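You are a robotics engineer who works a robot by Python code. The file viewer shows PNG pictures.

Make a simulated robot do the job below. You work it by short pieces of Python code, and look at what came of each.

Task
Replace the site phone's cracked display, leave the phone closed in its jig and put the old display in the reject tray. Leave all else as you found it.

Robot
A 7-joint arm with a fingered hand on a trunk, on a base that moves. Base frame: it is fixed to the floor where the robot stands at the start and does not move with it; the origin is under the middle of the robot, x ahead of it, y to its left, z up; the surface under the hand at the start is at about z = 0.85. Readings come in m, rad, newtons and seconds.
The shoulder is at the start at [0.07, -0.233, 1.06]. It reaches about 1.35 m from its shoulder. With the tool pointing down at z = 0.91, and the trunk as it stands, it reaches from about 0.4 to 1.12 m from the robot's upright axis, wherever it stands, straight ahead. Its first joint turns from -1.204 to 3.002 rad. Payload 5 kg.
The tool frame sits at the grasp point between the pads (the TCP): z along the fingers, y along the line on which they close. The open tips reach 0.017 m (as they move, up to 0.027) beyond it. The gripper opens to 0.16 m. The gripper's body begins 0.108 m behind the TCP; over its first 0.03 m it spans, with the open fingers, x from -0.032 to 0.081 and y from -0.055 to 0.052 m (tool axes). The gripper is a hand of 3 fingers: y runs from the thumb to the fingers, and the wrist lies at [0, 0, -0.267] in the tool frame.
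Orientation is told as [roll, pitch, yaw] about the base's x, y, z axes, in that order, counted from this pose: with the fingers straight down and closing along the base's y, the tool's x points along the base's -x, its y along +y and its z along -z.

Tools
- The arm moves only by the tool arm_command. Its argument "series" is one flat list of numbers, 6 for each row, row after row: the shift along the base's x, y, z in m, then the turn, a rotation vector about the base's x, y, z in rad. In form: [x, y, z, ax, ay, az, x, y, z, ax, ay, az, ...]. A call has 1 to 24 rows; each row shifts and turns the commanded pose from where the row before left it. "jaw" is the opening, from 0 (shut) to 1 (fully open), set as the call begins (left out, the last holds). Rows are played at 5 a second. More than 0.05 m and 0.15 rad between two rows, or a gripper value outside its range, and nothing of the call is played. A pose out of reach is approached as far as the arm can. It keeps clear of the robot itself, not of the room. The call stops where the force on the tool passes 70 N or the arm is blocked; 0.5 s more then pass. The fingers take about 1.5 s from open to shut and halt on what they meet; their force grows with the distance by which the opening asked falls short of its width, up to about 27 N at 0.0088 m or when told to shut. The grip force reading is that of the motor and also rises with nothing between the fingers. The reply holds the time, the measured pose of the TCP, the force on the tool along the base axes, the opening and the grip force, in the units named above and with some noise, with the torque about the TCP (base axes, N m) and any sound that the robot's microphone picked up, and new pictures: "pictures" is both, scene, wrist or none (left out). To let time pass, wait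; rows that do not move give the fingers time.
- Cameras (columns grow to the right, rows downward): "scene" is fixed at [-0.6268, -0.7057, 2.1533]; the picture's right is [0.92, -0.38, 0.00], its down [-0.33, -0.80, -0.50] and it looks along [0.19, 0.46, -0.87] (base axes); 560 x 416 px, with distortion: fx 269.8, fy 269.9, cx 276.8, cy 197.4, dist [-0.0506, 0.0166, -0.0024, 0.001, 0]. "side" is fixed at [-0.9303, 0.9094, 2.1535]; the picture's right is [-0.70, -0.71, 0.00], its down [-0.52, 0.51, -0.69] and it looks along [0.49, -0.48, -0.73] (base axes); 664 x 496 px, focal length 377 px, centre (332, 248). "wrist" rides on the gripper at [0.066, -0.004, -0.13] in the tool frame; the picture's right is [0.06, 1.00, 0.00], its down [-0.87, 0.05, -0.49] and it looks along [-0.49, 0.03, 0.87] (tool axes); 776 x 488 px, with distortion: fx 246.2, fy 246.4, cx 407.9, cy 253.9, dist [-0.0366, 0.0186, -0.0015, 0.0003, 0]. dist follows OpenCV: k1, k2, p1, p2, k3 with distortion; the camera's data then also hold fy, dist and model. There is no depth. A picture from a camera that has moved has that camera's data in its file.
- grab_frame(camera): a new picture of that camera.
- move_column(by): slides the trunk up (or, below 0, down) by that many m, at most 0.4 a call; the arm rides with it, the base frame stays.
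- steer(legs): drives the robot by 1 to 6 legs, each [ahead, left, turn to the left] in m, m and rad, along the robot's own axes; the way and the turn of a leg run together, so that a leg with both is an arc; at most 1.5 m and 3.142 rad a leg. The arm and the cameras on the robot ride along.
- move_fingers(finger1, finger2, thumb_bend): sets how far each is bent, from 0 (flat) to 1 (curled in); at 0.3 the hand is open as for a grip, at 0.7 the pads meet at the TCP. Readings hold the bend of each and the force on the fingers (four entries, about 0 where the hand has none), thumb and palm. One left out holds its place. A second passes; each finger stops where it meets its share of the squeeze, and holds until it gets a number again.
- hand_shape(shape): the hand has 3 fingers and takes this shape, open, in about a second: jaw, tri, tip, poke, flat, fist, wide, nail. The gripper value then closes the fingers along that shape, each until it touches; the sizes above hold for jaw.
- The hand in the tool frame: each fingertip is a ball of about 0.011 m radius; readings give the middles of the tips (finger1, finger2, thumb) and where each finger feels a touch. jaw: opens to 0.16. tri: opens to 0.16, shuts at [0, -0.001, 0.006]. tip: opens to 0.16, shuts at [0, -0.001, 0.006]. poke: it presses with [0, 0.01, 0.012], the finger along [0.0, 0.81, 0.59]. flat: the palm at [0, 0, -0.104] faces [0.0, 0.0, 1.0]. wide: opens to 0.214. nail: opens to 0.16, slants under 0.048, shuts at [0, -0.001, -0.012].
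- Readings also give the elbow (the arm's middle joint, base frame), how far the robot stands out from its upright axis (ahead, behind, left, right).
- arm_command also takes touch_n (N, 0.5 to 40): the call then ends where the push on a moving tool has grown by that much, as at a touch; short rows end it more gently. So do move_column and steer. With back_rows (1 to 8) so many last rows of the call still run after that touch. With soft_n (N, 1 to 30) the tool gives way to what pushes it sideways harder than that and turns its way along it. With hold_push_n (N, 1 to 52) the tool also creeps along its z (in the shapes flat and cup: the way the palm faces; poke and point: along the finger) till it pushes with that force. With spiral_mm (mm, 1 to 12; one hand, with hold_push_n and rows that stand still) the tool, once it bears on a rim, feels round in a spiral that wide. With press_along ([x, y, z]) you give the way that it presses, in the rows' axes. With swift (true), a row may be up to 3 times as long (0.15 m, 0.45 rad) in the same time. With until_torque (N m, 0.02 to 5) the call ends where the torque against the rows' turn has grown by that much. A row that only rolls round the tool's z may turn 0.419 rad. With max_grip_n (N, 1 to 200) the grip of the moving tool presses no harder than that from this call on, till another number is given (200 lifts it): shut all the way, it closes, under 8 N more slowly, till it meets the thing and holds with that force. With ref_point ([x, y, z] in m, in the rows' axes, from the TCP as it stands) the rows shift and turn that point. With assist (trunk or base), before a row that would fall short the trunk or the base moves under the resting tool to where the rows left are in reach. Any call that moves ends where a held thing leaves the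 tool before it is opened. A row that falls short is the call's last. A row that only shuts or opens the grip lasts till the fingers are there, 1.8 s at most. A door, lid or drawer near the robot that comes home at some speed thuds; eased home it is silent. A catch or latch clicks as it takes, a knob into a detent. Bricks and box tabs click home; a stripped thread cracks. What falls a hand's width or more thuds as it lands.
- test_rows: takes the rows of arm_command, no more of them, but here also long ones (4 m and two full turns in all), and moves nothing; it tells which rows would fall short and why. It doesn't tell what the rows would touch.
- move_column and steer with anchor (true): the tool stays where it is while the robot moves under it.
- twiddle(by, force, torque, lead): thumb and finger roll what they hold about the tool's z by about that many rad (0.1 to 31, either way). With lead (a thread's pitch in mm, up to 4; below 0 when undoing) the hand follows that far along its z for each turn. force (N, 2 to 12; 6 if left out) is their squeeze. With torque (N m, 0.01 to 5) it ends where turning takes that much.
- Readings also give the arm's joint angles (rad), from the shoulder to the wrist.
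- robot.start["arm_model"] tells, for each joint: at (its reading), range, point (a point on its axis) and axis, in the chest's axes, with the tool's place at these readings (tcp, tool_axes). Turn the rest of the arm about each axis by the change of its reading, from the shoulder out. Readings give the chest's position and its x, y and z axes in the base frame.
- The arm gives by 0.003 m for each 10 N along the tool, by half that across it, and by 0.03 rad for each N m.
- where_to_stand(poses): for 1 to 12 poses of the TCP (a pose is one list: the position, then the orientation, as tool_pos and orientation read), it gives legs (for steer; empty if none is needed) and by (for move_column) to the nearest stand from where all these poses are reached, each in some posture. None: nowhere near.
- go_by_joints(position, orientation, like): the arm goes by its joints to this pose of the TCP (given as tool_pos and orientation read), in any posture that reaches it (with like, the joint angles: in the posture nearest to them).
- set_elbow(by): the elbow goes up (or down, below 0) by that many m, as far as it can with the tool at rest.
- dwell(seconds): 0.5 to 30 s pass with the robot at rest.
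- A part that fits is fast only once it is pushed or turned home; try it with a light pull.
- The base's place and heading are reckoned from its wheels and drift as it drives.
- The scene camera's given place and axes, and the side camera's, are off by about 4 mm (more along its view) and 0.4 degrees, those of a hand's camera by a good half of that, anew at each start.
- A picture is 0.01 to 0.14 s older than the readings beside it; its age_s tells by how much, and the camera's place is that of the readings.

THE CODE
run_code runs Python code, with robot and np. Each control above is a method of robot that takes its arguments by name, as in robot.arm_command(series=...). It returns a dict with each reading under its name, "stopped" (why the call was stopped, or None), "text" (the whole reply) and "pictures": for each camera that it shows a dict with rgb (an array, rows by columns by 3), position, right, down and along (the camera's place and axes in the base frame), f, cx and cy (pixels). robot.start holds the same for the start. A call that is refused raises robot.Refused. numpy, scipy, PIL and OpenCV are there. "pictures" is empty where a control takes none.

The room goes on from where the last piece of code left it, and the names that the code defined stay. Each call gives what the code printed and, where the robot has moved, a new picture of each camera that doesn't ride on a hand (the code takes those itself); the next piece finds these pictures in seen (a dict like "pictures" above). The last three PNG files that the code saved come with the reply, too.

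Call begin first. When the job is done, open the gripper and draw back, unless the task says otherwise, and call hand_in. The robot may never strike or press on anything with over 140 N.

Request:
begin()

```text
The code runs in /workdir/runs/start0.
time_s: 0.0
tool_pos: [0.4357, 0.3942, 1.0506]
orientation: [0.0, 0.003, 0.0]
contact_force: [-0.4, 0.0, -0.2]
moment: [-0.04, 0.01, -0.02]
opening: 0.1599
grasp_force: 0.2
shape: jaw
bend: [0.3, 0.3, 0.3]
finger forces: [0.0, 0.0, 0.1, 0.1, 0.1, 0.0]
fingertips: [[0.0152, 0.0899, 0.0071], [-0.0149, 0.0893, 0.0072], [0.0, -0.093, 0.0051]]
joint angles: [2.278, -0.279, -1.45, 1.569, -1.461, 0.672, 1.93]
elbow: [0.4714, -0.0421, 1.4081]
trunk travel left (down, up): [-0.45, 0.49]
robot x, y, heading: [0.0005, 0.0002, 0.002]
stands out: [0.571, 0.28, 0.497, 0.318]
chest position: [0.0046, 0.0005, 1.0593]
chest axes: [[1.0, 0.0, -0.0035], [0.0, 1.0, -0.0003], [0.0035, 0.0003, 1.0]]
at 0 s; pictures: scene, side
```

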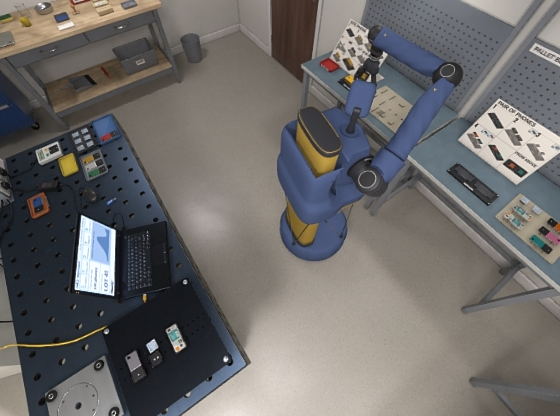

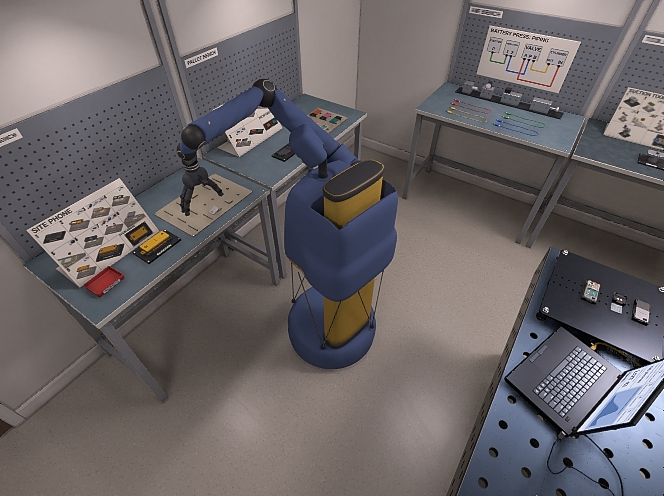

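```python
from PIL import Image
import cv2, json
print(robot.start.keys())
print(robot.start['arm_model'])
r=robot.grab_frame(camera='wrist')
print(r.keys())
p=r['pictures']['wrist']
print({k:v for k,v in p.items() if k!='rgb'})
Image.fromarray(p['rgb']).resize((1552,976),Image.LANCZOS).save('w.png')
s=robot.start['pictures']['side']['rgb']
Image.fromarray(s[150:330,10:280]).resize((1350,900),Image.LANCZOS).save('s.png')
```

```text
dict_keys(['stopped', 'text', 'time_s', 'tool_pos', 'orientation', 'contact_force', 'moment', 'opening', 'grasp_force', 'shape', 'bend', 'finger forces', 'fingertips', 'joint angles', 'elbow', 'trunk travel left (down, up)', 'robot x, y, heading', 'stands out', 'chest position', 'chest axes', 'pictures', 'arm_model'])
{'at': [2.27783, -0.28013, -1.45124, 1.56923, -1.46067, 0.67213, 1.92981], 'range': [[-1.15192, 2.96706], [-0.40143, 2.56563], [-2.56563, 2.56563], [0.03491, 2.51327], [-1.46608, 1.46608], [-2.00713, 2.00713], [-3.00197, 3.00197]], 'point': [[0.0663, -0.1456, 0.0007], [0.0663, -0.2335, 0.0007], [0.1891, -0.187, 0.1063], [0.4646, -0.0424, 0.3495], [0.3713, 0.3729, 0.336], [0.4267, 0.3936, 0.2626], [0.427, 0.3936, 0.2076]], 'axis': [[0.0, -1.0, -0.0003], [0.6523, 0.0002, -0.758], [0.7284, 0.2763, 0.6269], [-0.6226, -0.1149, 0.7741], [0.7289, 0.2748, 0.6271], [-0.3515, 0.9362, -0.0017], [0.0059, 0.0004, -1.0]], 'slides': [False, False, False, False, False, False, False], 'tcp': [0.4283, 0.3937, -0.0041], 'tool_axes': [[-1.0, -0.0001, -0.0059], [-0.0001, 1.0, 0.0004], [0.0059, 0.0004, -1.0]]}
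dict_keys(['stopped', 'text', 'taken', 'pictures'])
{'position': array([0.3707, 0.3892, 1.181 ]), 'right': array([-6.290e-02,  9.981e-01, -3.000e-04]), 'down': array([0.8697, 0.0549, 0.4907]), 'along': array([ 0.4897,  0.0306, -0.8714]), 'f': 246.2, 'cx': 407.9, 'cy': 253.9, 'fy': 246.4, 'dist': array([-0.0366,  0.0186, -0.0015,  0.0003,  0.    ]), 'model': 'radial', 'age_s': 0.103}
at 0 s; pictures: w.png, s.png
```

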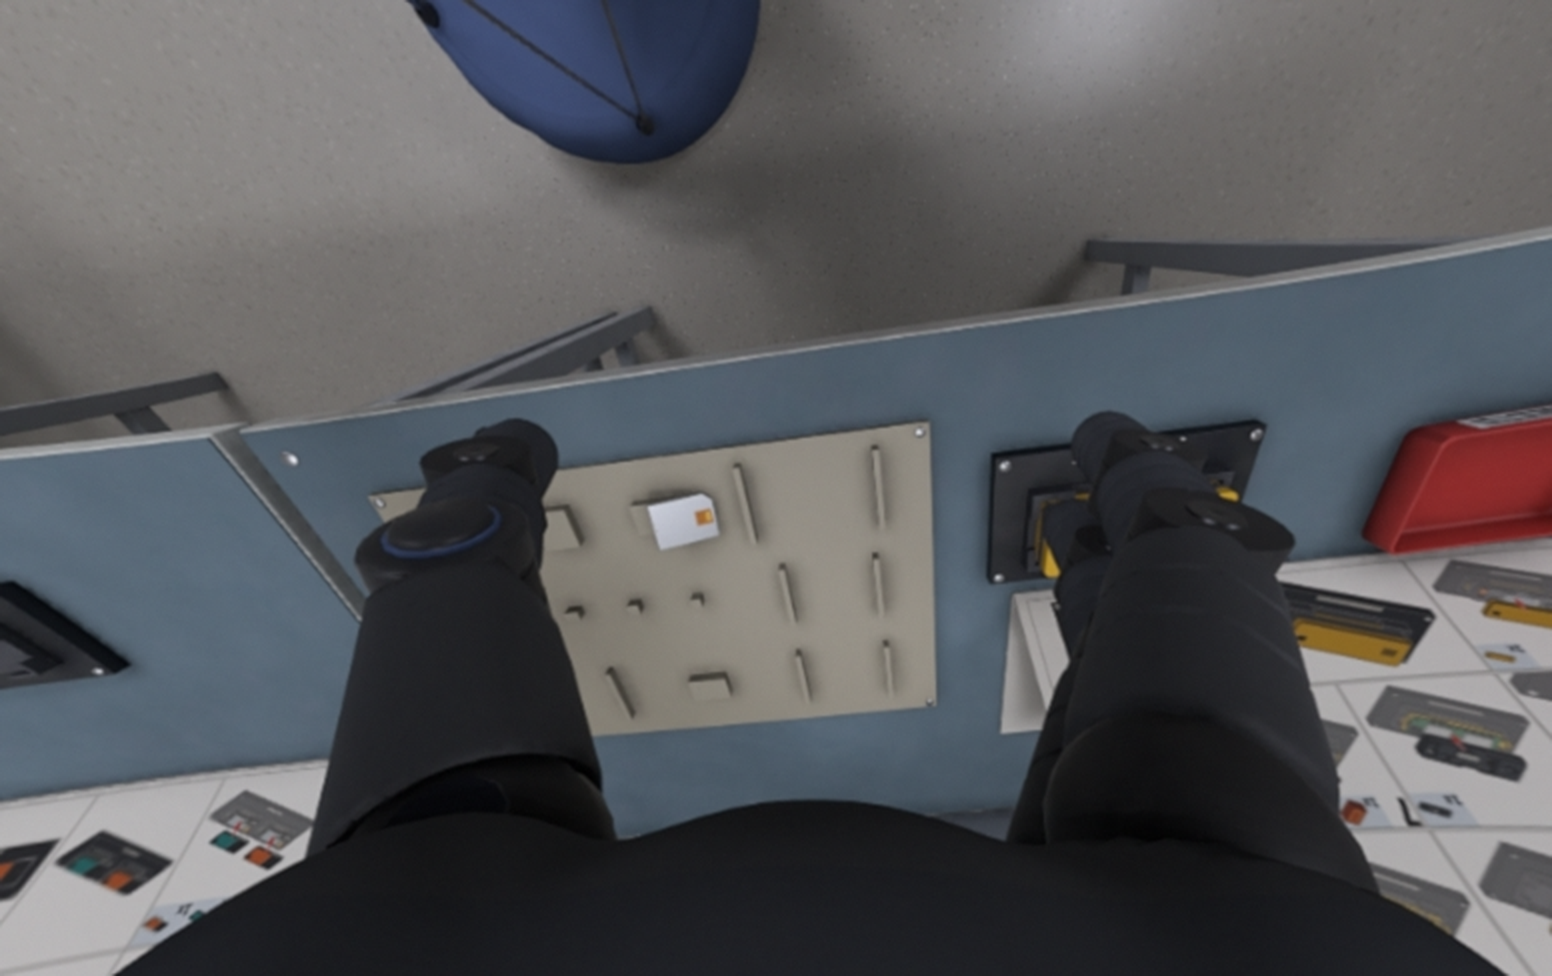

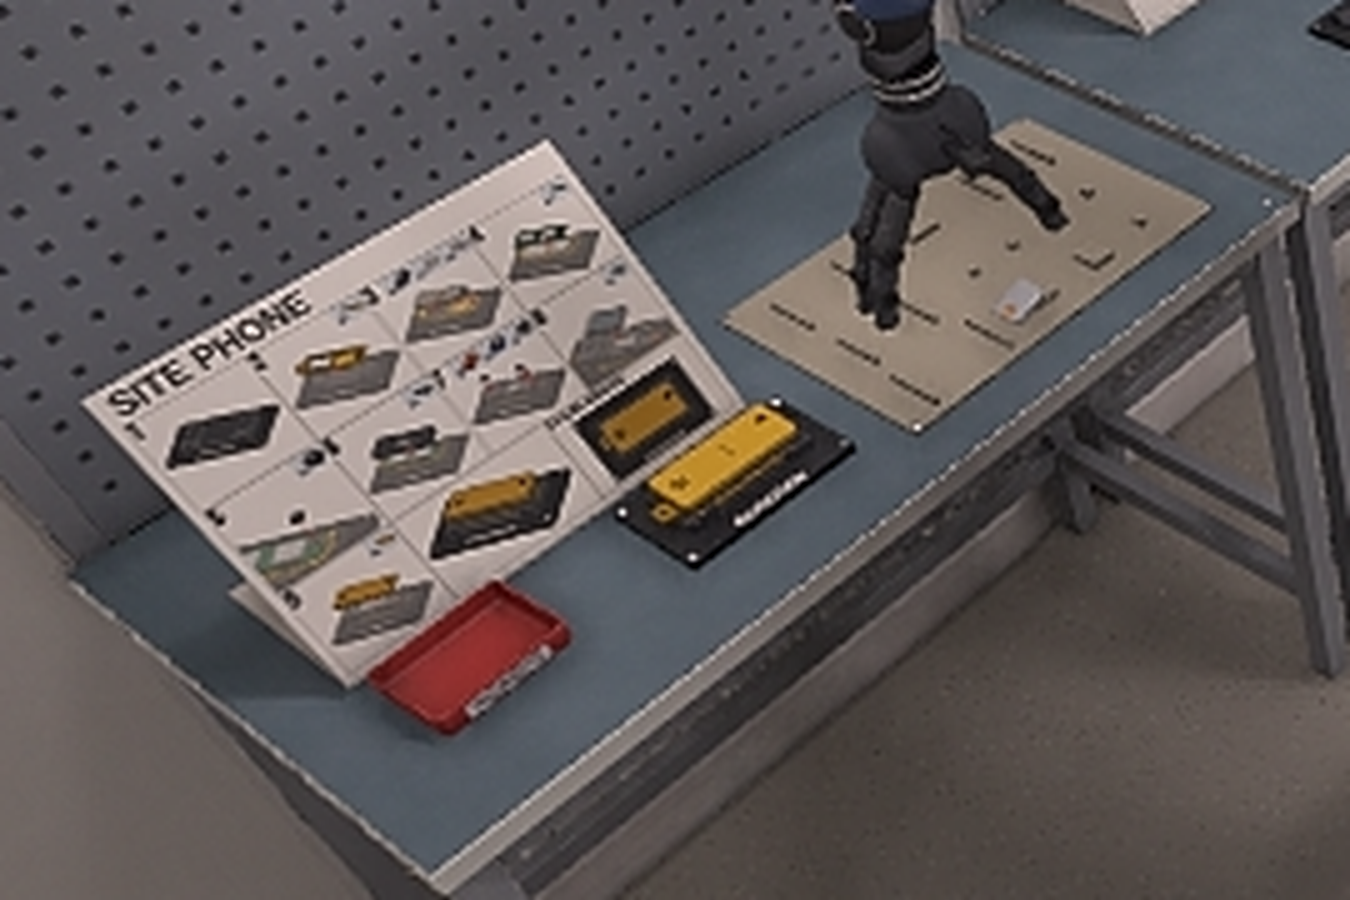

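```python
from scipy.spatial.transform import Rotation as Rot
import time
np.set_printoptions(precision=4,suppress=True,linewidth=160)
R0=np.diag([-1.,1,-1])
def Rof(o): return Rot.from_euler('xyz',o).as_matrix()@R0
def eul(R): return Rot.from_matrix(R@R0).as_euler('xyz')
def Kof(c): return np.array([[c['f'],0,c['cx']],[0,c.get('fy',c['f']),c['cy']],[0,0,1.]])
def Dof(c): return np.array(c.get('dist',np.zeros(5)),float)
def Rc(c):
    M=np.array([c['right'],c['down'],c['along']],float)
    u,s,vt=np.linalg.svd(M); return u@vt
def ray(c,uv):
    n=cv2.undistortPoints(np.array([[uv]],float),Kof(c),Dof(c))[0,0]
    d=Rc(c).T@np.array([n[0],n[1],1]); return np.array(c['position'],float),d/np.linalg.norm(d)
def onz(c,uv,z):
    o,d=ray(c,uv); return o+d*(z-o[2])/d[2]
def proj(c,P):
    P=np.atleast_2d(np.array(P,float)); Q=(P-np.array(c['position']))@Rc(c).T
    x=Q[:,0]/Q[:,2]; y=Q[:,1]/Q[:,2]; k1,k2,p1,p2,k3=Dof(c)
    r2=x*x+y*y; g=1+k1*r2+k2*r2**2+k3*r2**3
    xd=x*g+2*p1*x*y+p2*(r2+2*x*x); yd=y*g+p1*(r2+2*y*y)+2*p2*x*y
    return np.stack([c['f']*xd+c['cx'],c.get('fy',c['f'])*yd+c['cy']],1)
def tri(obs):
    A=np.zeros((3,3));b=np.zeros(3)
    for c,uv in obs:
        o,d=ray(c,uv); M=np.eye(3)-np.outer(d,d); A+=M; b+=M@o
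    P=np.linalg.solve(A,b)
    return P,[float(np.linalg.norm(proj(c,P)[0]-uv)) for c,uv in obs]
w0=p; side0=robot.start['pictures']['side']
def sd(u,v): return (10+(u+.5)/5-.5,150+(v+.5)/5-.5)
def wd(u,v): return ((u+.5)/2-.5,(v+.5)/2-.5)
print('mat corner',tri([(w0,wd(920,432)),(side0,sd(917,427))]))
print('jig corner',tri([(w0,wd(1004,466)),(side0,sd(845,443))]))
print('jig corner',tri([(w0,wd(1257,434)),(side0,sd(693,557))]))
print('jig corner',tri([(w0,wd(998,578)),(side0,sd(776,402))]))
for n,uv in dict(matNL=(917,427),matNR=(1210,208),matFL=(725,322),matFR=(1027,120),tray=(470,660),cardL=(348,687),tabNL=(440,890),tabNR=(1310,190),tabFL=(70,575),phone=(722,455)).items():
    print(n,onz(side0,sd(*uv),0.85))
```

```text
mat corner (array([0.4897, 0.4705, 0.8522]), [0.4986649177134041, 0.15255315296263408])
jig corner (array([0.5095, 0.534 , 0.8597]), [1.1666289328779167, 0.36743753553753467])
jig corner (array([0.4741, 0.7074, 0.8589]), [1.0537330506239715, 0.3340427586101621])
jig corner (array([0.6094, 0.5543, 0.8596]), [1.091816909277726, 0.3758988993330087])
matNL [0.4929 0.4702 0.85  ]
matNR [0.5733 0.0574 0.85  ]
matFL [0.7721 0.5318 0.85  ]
matFR [0.8591 0.1115 0.85  ]
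tray [0.5087 0.902  0.85  ]
cardL [0.553  0.9896 0.85  ]
tabNL [0.2921 1.0128 0.85  ]
tabNR [ 0.521  -0.0421  0.85  ]
tabFL [0.8647 1.1231 0.85  ]
phone [0.5912 0.6254 0.85  ]
at 0 s; pictures: none, as the robot has not moved
```

```python
r=robot.steer(legs=[[0,0,0.2],[0,0.6,0]])
print(r['text'])
```

```text
time_s: 4.2
tool_pos: [0.2273, 1.0664, 1.0526]
orientation: [0.0, 0.001, 0.203]
contact_force: [0.2, 0.0, 1.0]
moment: [0.03, 0.04, 0.0]
opening: 0.16
grasp_force: 0.0
shape: jaw
bend: [0.3, 0.3, 0.3]
finger forces: [0.0, 0.0, 0.1, 0.0, 0.1, 0.0]
fingertips: [[0.0152, 0.0896, 0.0061], [-0.015, 0.09, 0.0054], [0.0, -0.093, 0.0051]]
joint angles: [2.278, -0.279, -1.45, 1.569, -1.461, 0.674, 1.929]
elbow: [0.3536, 0.6462, 1.4082]
trunk travel left (down, up): [-0.45, 0.49]
robot x, y, heading: [-0.1198, 0.5945, 0.203]
stands out: [0.571, 0.28, 0.496, 0.319]
chest position: [-0.1144, 0.593, 1.0585]
chest axes: [[0.9796, 0.2008, -0.0035], [-0.2008, 0.9796, 0.0004], [0.0035, 0.0003, 1.0]]
at 4 s; pictures: scene, side
```

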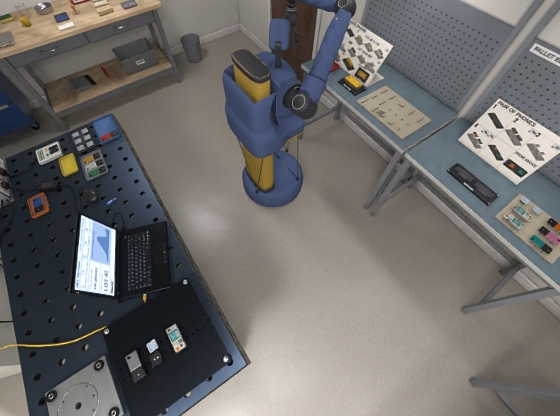

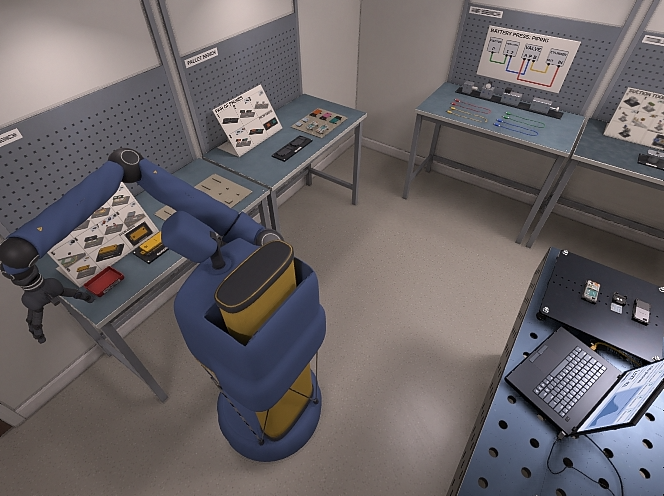

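```python
TH=0.2
RT=Rot.from_euler('z',TH).as_matrix()
def B(u,v=None,z=None):
    p=np.array(u if v is None else [u,v,z],float); return RT@p
def T(p): return np.array(p,float)@RT
def RR(roll=0,pitch=0,yaw=0): return RT@Rof([roll,pitch,yaw])
last=r; LOG=[]
def upd(r):
    global last
    if 'tool_pos' in r: last=r
    return r
def st(r=None,tag=''):
    r=r or last
    o=eul(RT.T@Rof(r['orientation']))
    print(tag,'t',r['time_s'],'pos',T(r['tool_pos']),'o',np.round(o,3),'F',np.round(T(r['contact_force']),1),'M',np.round(T(r['moment']),2),'op',r['opening'],'g',r['grasp_force'],'ff',r['finger forces'],'STOP:' +str(r['stopped']) if r['stopped'] else '', {k:r[k] for k in r if 'sound' in k or 'heard' in k} or '')
def rows_to(p,R=None,step=0.04,astep=0.12,frm=None):
    p0,Ra=frm if frm else (np.array(last['tool_pos']),Rof(last['orientation']))
    d=B(p)-p0; w=np.zeros(3) if R is None else Rot.from_matrix(R@Ra.T).as_rotvec()
    n=max(1,int(np.ceil(max(np.linalg.norm(d)/step,np.linalg.norm(w)/astep))))
    return [list(d/n)+list(w/n)]*n
def play(rows,**kw):
    rows=[list(map(float,x)) for x in rows]
    for i in range(0,len(rows),24):
        r=upd(robot.arm_command(series=sum(rows[i:i+24],[]),**kw))
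        if r['stopped']: break
    return r
def goto(p,R=None,step=0.04,astep=0.12,**kw):
    return play(rows_to(p,R,step,astep),**kw)
def rel(d,n=1,w=(0,0,0),**kw):
    return play([list(B(d)/n)+list(B(w)/n)]*n,**kw)
def test(p,R=None):
    rows=rows_to(p,R,step=0.2,astep=0.5)
    return robot.test_rows(series=[float(x) for x in sum(rows,[])])['text']
PICS={}
def grab(name=None,cam='wrist'):
    c=robot.grab_frame(camera=cam)['pictures'][cam]
    if name: PICS[name]=c
    return c
def show(c,fn='w.png',box=None,s=2,rot=True,gamma=1.0):
    im=c['rgb'] if isinstance(c,dict) else c
    if box: im=im[box[1]:box[3],box[0]:box[2]]
    im=cv2.resize(np.asarray(im,np.float32),None,fx=s,fy=s,interpolation=cv2.INTER_CUBIC)
    im=255*(np.clip(im,0,255)/255)**gamma
    if rot: im=im[::-1,::-1]
    Image.fromarray(im.astype(np.uint8)).save(fn)
st()
print(test([0.58,0.65,1.15],RR(0,-0.6,0)))
```

```text
t 4.2 pos [0.4346 1.     1.0526] o [0.    0.001 0.003] F [ 0.2 -0.   1. ] M [0.04 0.03 0.  ] op 0.16 g 0.0 ff [0.0, 0.0, 0.1, 0.0, 0.1, 0.0]  
every row is in reach
fingertips at the last pose, as now bent (base frame): [[0.413, 0.838, 1.137], [0.437, 0.843, 1.154], [0.461, 0.662, 1.146]]
at 4 s; pictures: scene, side
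```

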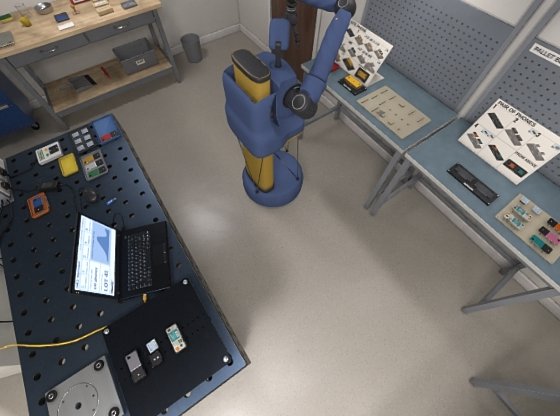

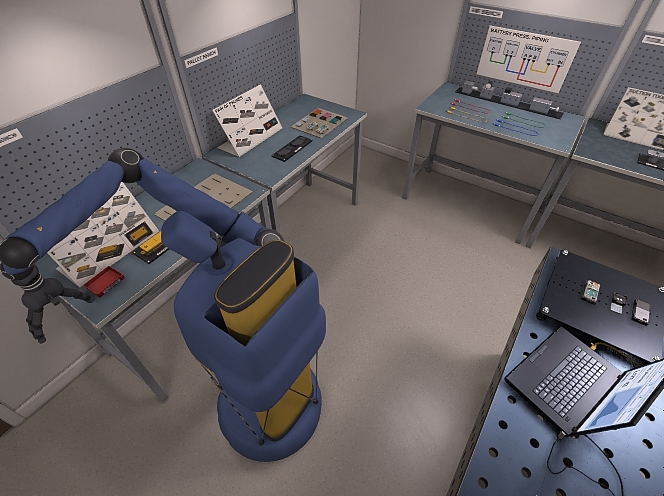

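```python
goto([0.45,0.9,1.17],RR(0,-0.2,0))
goto([0.64,0.65,1.15],RR(0,-0.65,0)); st()
r=upd(robot.hand_shape(shape='wide')); print(r['text'])
c=grab('card0'); show(c)
```

```text
t 8.8 pos [0.6402 0.6495 1.1494] o [ 0.003 -0.647 -0.006] F [ 0.6  0.2 -0.1] M [-0.01 -0.04  0.04] op 0.16 g 0.0 ff [0.0, 0.0, 0.1, 0.0, 0.1, 0.0]  
time_s: 9.7
tool_pos: [0.4982, 0.7637, 1.1494]
orientation: [0.003, -0.647, 0.194]
contact_force: [0.3, 0.5, 0.5]
moment: [0.03, 0.01, 0.03]
opening: 0.214
grasp_force: 0.1
shape: wide
bend: [0.08, 0.08, 0.0]
finger forces: [0.1, 0.0, 0.0, 0.0, 0.1, 0.0]
fingertips: [[0.0142, 0.1185, -0.0107], [-0.0147, 0.1184, -0.0111], [-0.0005, -0.1191, -0.015]]
joint angles: [2.672, 0.29, -1.888, 2.119, -1.196, 0.276, 1.815]
elbow: [0.2722, 0.3074, 1.5433]
trunk travel left (down, up): [-0.45, 0.49]
robot x, y, heading: [-0.1197, 0.594, 0.203]
stands out: [0.663, 0.28, 0.28, 0.449]
chest position: [-0.1153, 0.5896, 1.0595]
chest axes: [[0.9797, 0.2007, -0.003], [-0.2007, 0.9797, 0.0022], [0.0034, -0.0015, 1.0]]
at 10 s; pictures: scene, side, w.png
```

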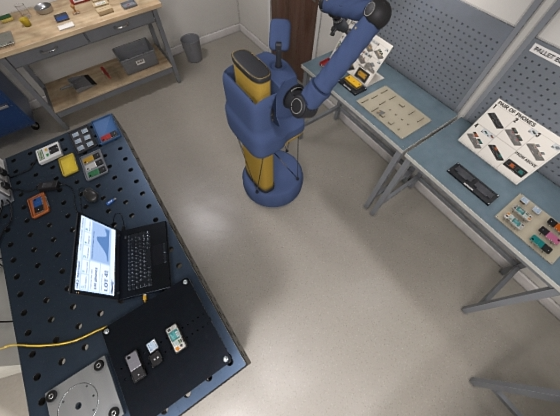

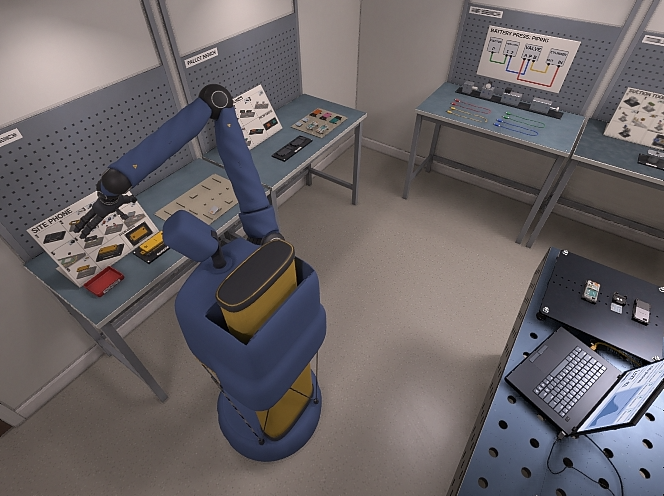

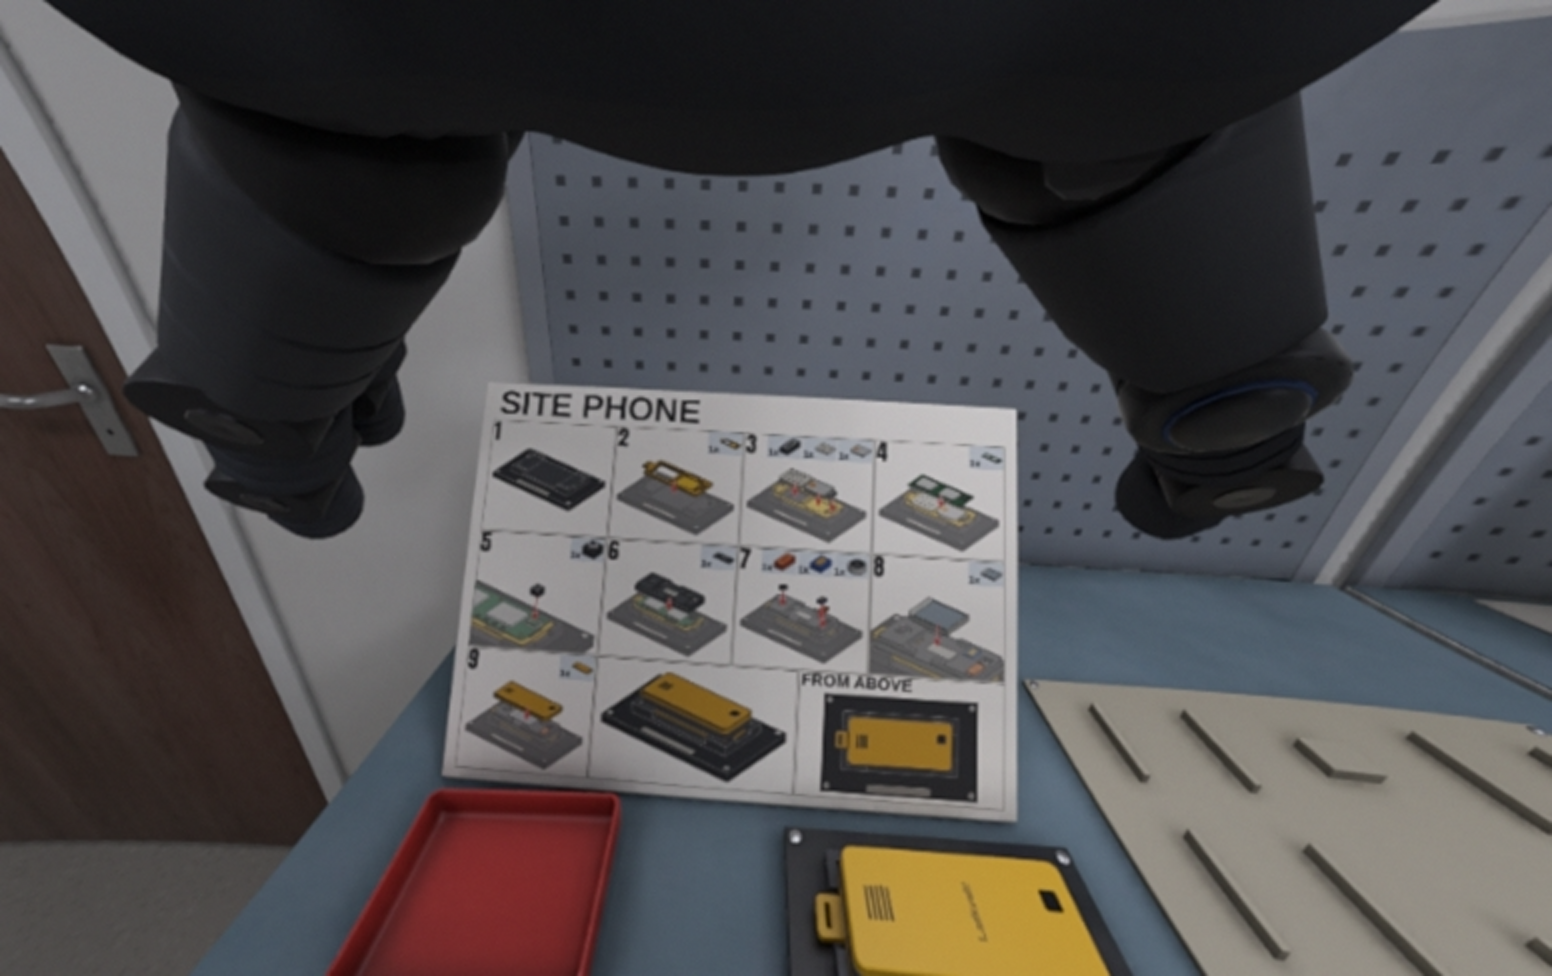

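```python
def wr(u,v,s=2,box=(0,0,776,488)):
    return (box[2]-(u+.5)/s-.5, box[3]-(v+.5)/s-.5)
c=PICS['card0']
BL=T(onz(c,wr(443,775),0.852));BR=T(onz(c,wr(1016,820),0.852));print(BL,BR)
for n,a,b in [('TL',(488,383),(82,402)),('TR',(1016,409),(547,140)),('BL',(443,775),(348,687))]:
    P,e=tri([(c,wr(*a)),(side0,sd(*b))]); print(n,T(P),e)
print(T(c['position']))
```

```text
[0.7404 0.8613 0.852 ] [0.7363 0.4418 0.852 ]
TL [0.8888 0.8591 1.1116] [0.1723693851578248, 0.07080355274206383]
TR [0.891  0.4367 1.1103] [0.18296058268137, 0.06659679654972651]
BL [0.7394 0.8606 0.8511] [1.0995097129786287, 0.39480637329372487]
[0.5097 0.6459 1.2139]
at 10 s; pictures: none, as the robot has not moved
```

```python
CAMT=np.array([0.066,-0.004,-0.13])
def camgoal(cp,R): return np.array(cp)-T(R@CAMT)
cO=np.array([0.739,0.861,0.852]); cX=np.array([0,-1.,0]); cY=np.array([0.151,0,0.259]); cY/=np.linalg.norm(cY); cN=np.cross(cX,cY); print(cN)
def rect(c,O,X,Y,xr,yr,res):
    xs=np.arange(xr[0],xr[1],res); ys=np.arange(yr[1],yr[0],-res)
    gx,gy=np.meshgrid(xs,ys)
    P=np.array(O)+gx[...,None]*np.array(X)+gy[...,None]*np.array(Y)
    uv=proj(c,P.reshape(-1,3)@RT.T).reshape(gx.shape+(2,)).astype(np.float32)
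    return cv2.remap(c['rgb'].astype(np.float32),uv[...,0],uv[...,1],cv2.INTER_CUBIC)
def save(im,fn,gamma=1.0): Image.fromarray((255*(np.clip(im,0,255)/255)**gamma).astype(np.uint8)).save(fn)
def avg(n=4,name=None):
    cs=[grab() for i in range(n)]
    c=dict(cs[-1]); c['rgb']=np.mean([x['rgb'] for x in cs],0).astype(np.float32)
    for k in ('position','right','down','along'): c[k]=np.mean([x[k] for x in cs],0)
    if name: PICS[name]=c
    return c
Rv=RR(0,-0.53,0)
for i,(x,y) in enumerate([(0.10,0.17),(0.32,0.17)]):
    cp=cO+x*cX+y*cY+0.19*cN
    goto(camgoal(cp,Rv),Rv); st()
    c=avg(4,f'card{i+1}')
    save(rect(c,cO,cX,cY,(x-0.115,x+0.115),(-0.005,0.3),0.00022),f'c{i}.png')
```

```text
[-0.8639  0.      0.5037]
 t 11.4 pos [0.7856 0.7658 1.018 ] o [-0.008 -0.531  0.002] F [-0.9  0.6  0. ] M [-0.   -0.02  0.  ] op 0.214 g 0.0 ff [0.0, 0.0, 0.0, 0.1, 0.0, 0.0]  
 t 13.2 pos [0.7798 0.5456 1.0138] o [ 0.005 -0.534 -0.001] F [-0.5 -0.5 -0.6] M [-0.01 -0.03 -0.02] op 0.214 g 0.1 ff [0.1, 0.1, 0.0, 0.0, 0.0, 0.0]
at 13 s; pictures: scene, side, c0.png, c1.png
```

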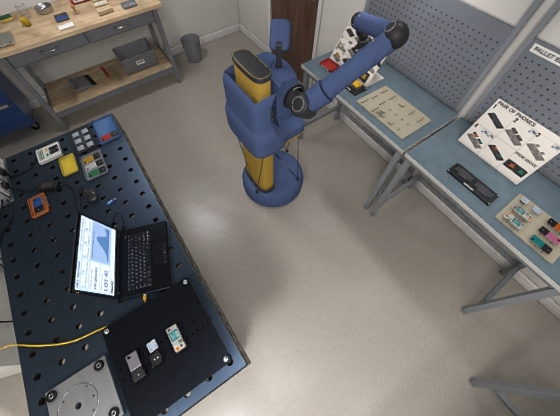

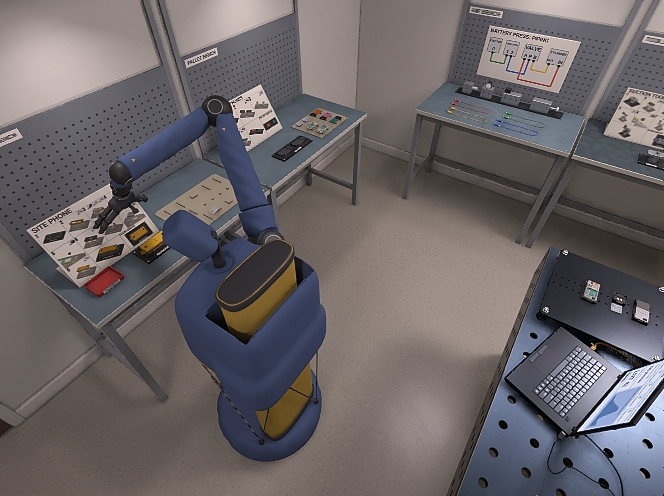

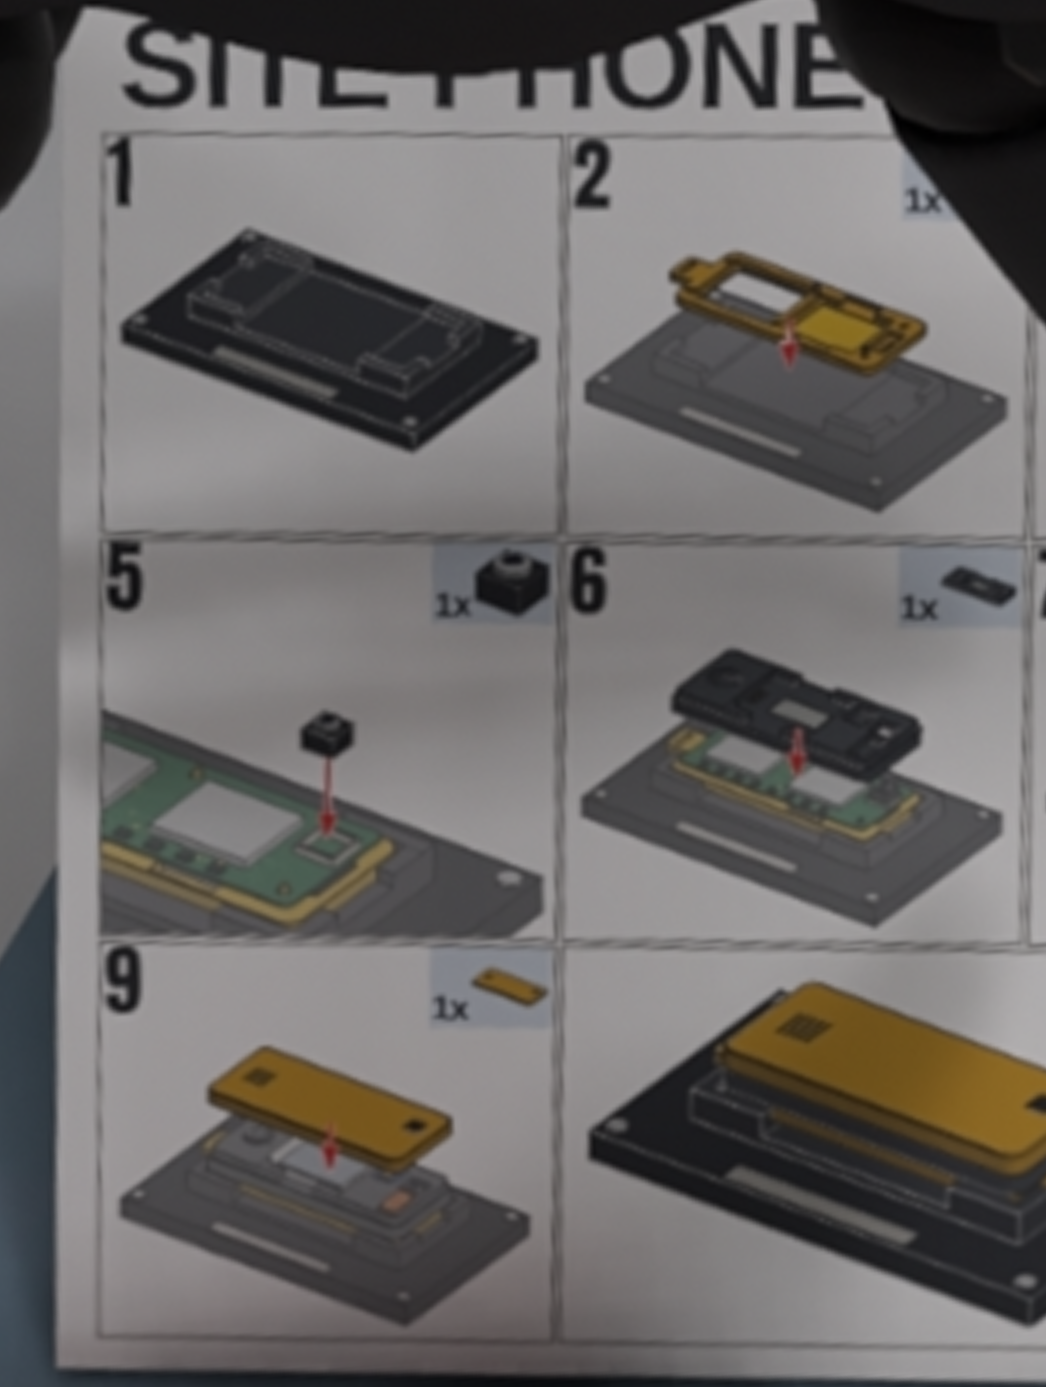

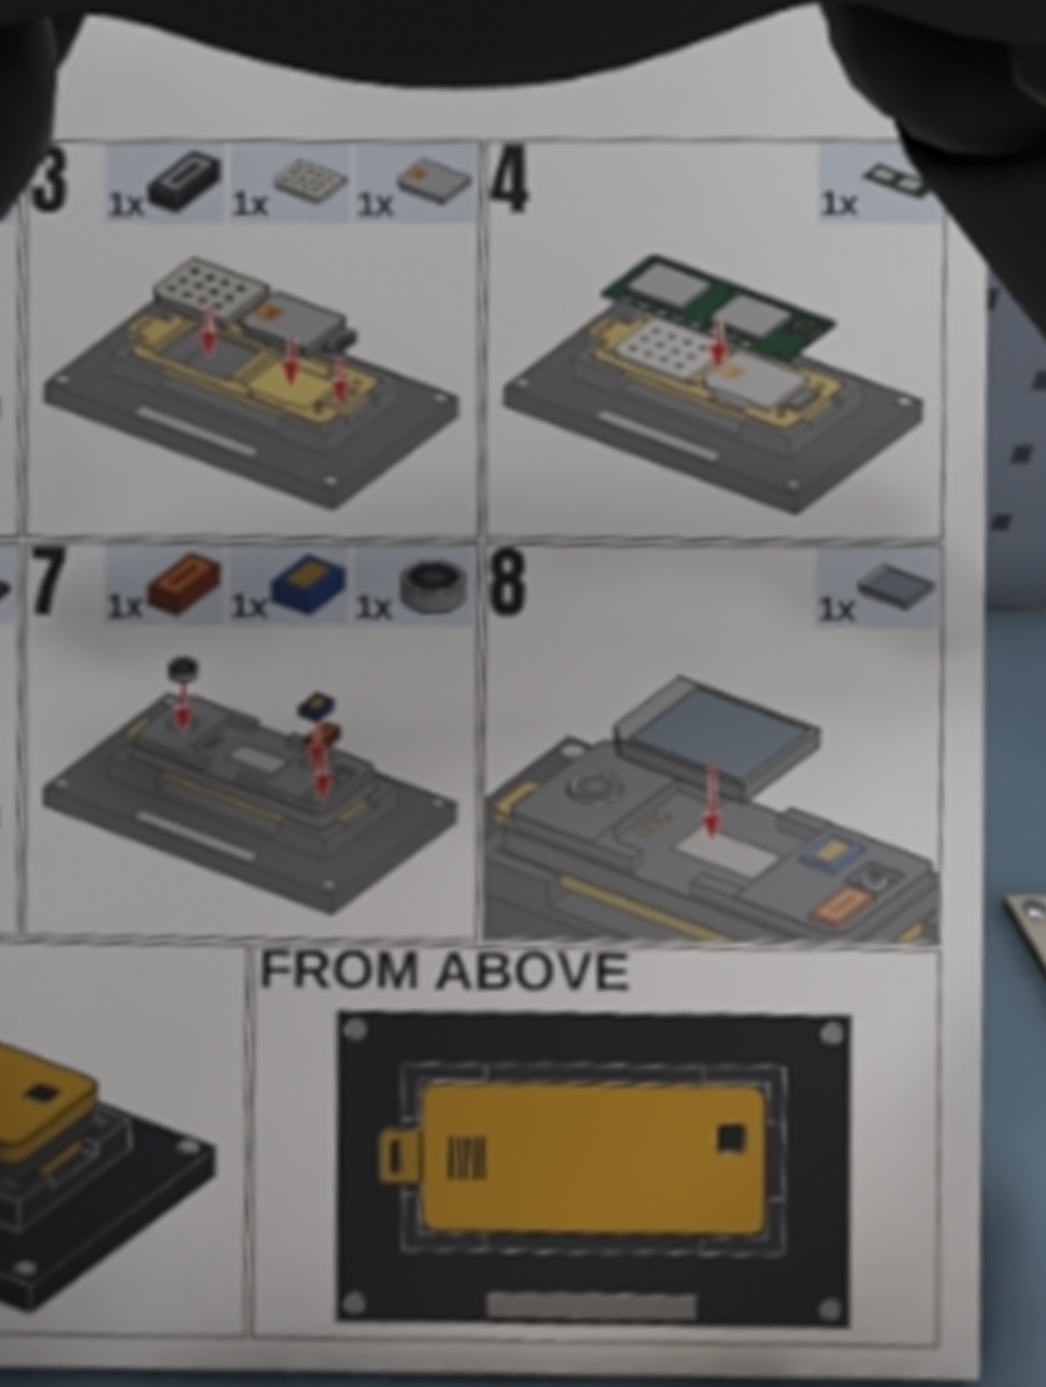

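```python
goto([0.69,0.52,1.03],RR(0,0,0)); 
goto([0.70,0.51,0.94],RR(0,0,0)); st()
c=avg(3,'ph0'); show(c,'a.png')
goto([0.72,0.25,0.96],RR(0,0,0)); st()
c=avg(3,'mat0'); show(c,'b.png')
goto([0.72,0.07,0.96],RR(0,0,0)); st()
c=avg(3,'mat1'); show(c,'c.png')
print(last['joint angles'])
```

```text
t 16.0 pos [0.7039 0.5092 0.9394] o [ 0.001  0.004 -0.   ] F [-0.2 -0.3  0.7] M [-0.02  0.02  0.  ] op 0.214 g 0.0 ff [0.0, 0.0, 0.1, 0.0, 0.0, 0.0]  
 t 18.0 pos [0.719  0.2517 0.9604] o [-0.003 -0.002  0.004] F [ 0.3 -0.3 -0.3] M [-0.03  0.02 -0.01] op 0.214 g 0.1 ff [0.0, 0.0, 0.1, 0.1, 0.0, 0.1]  
 t 19.6 pos [0.7184 0.0674 0.9602] o [-0.001  0.003 -0.005] F [-0.7  0.   0.2] M [ 0.02  0.01 -0.01] op 0.214 g 0.0 ff [0.0, 0.0, 0.0, 0.1, 0.1, 0.0]  
[2.583, 0.876, -2.566, 1.703, -1.382, 0.548, 0.576]
at 20 s; pictures: scene, side, a.png, b.png, c.png
```

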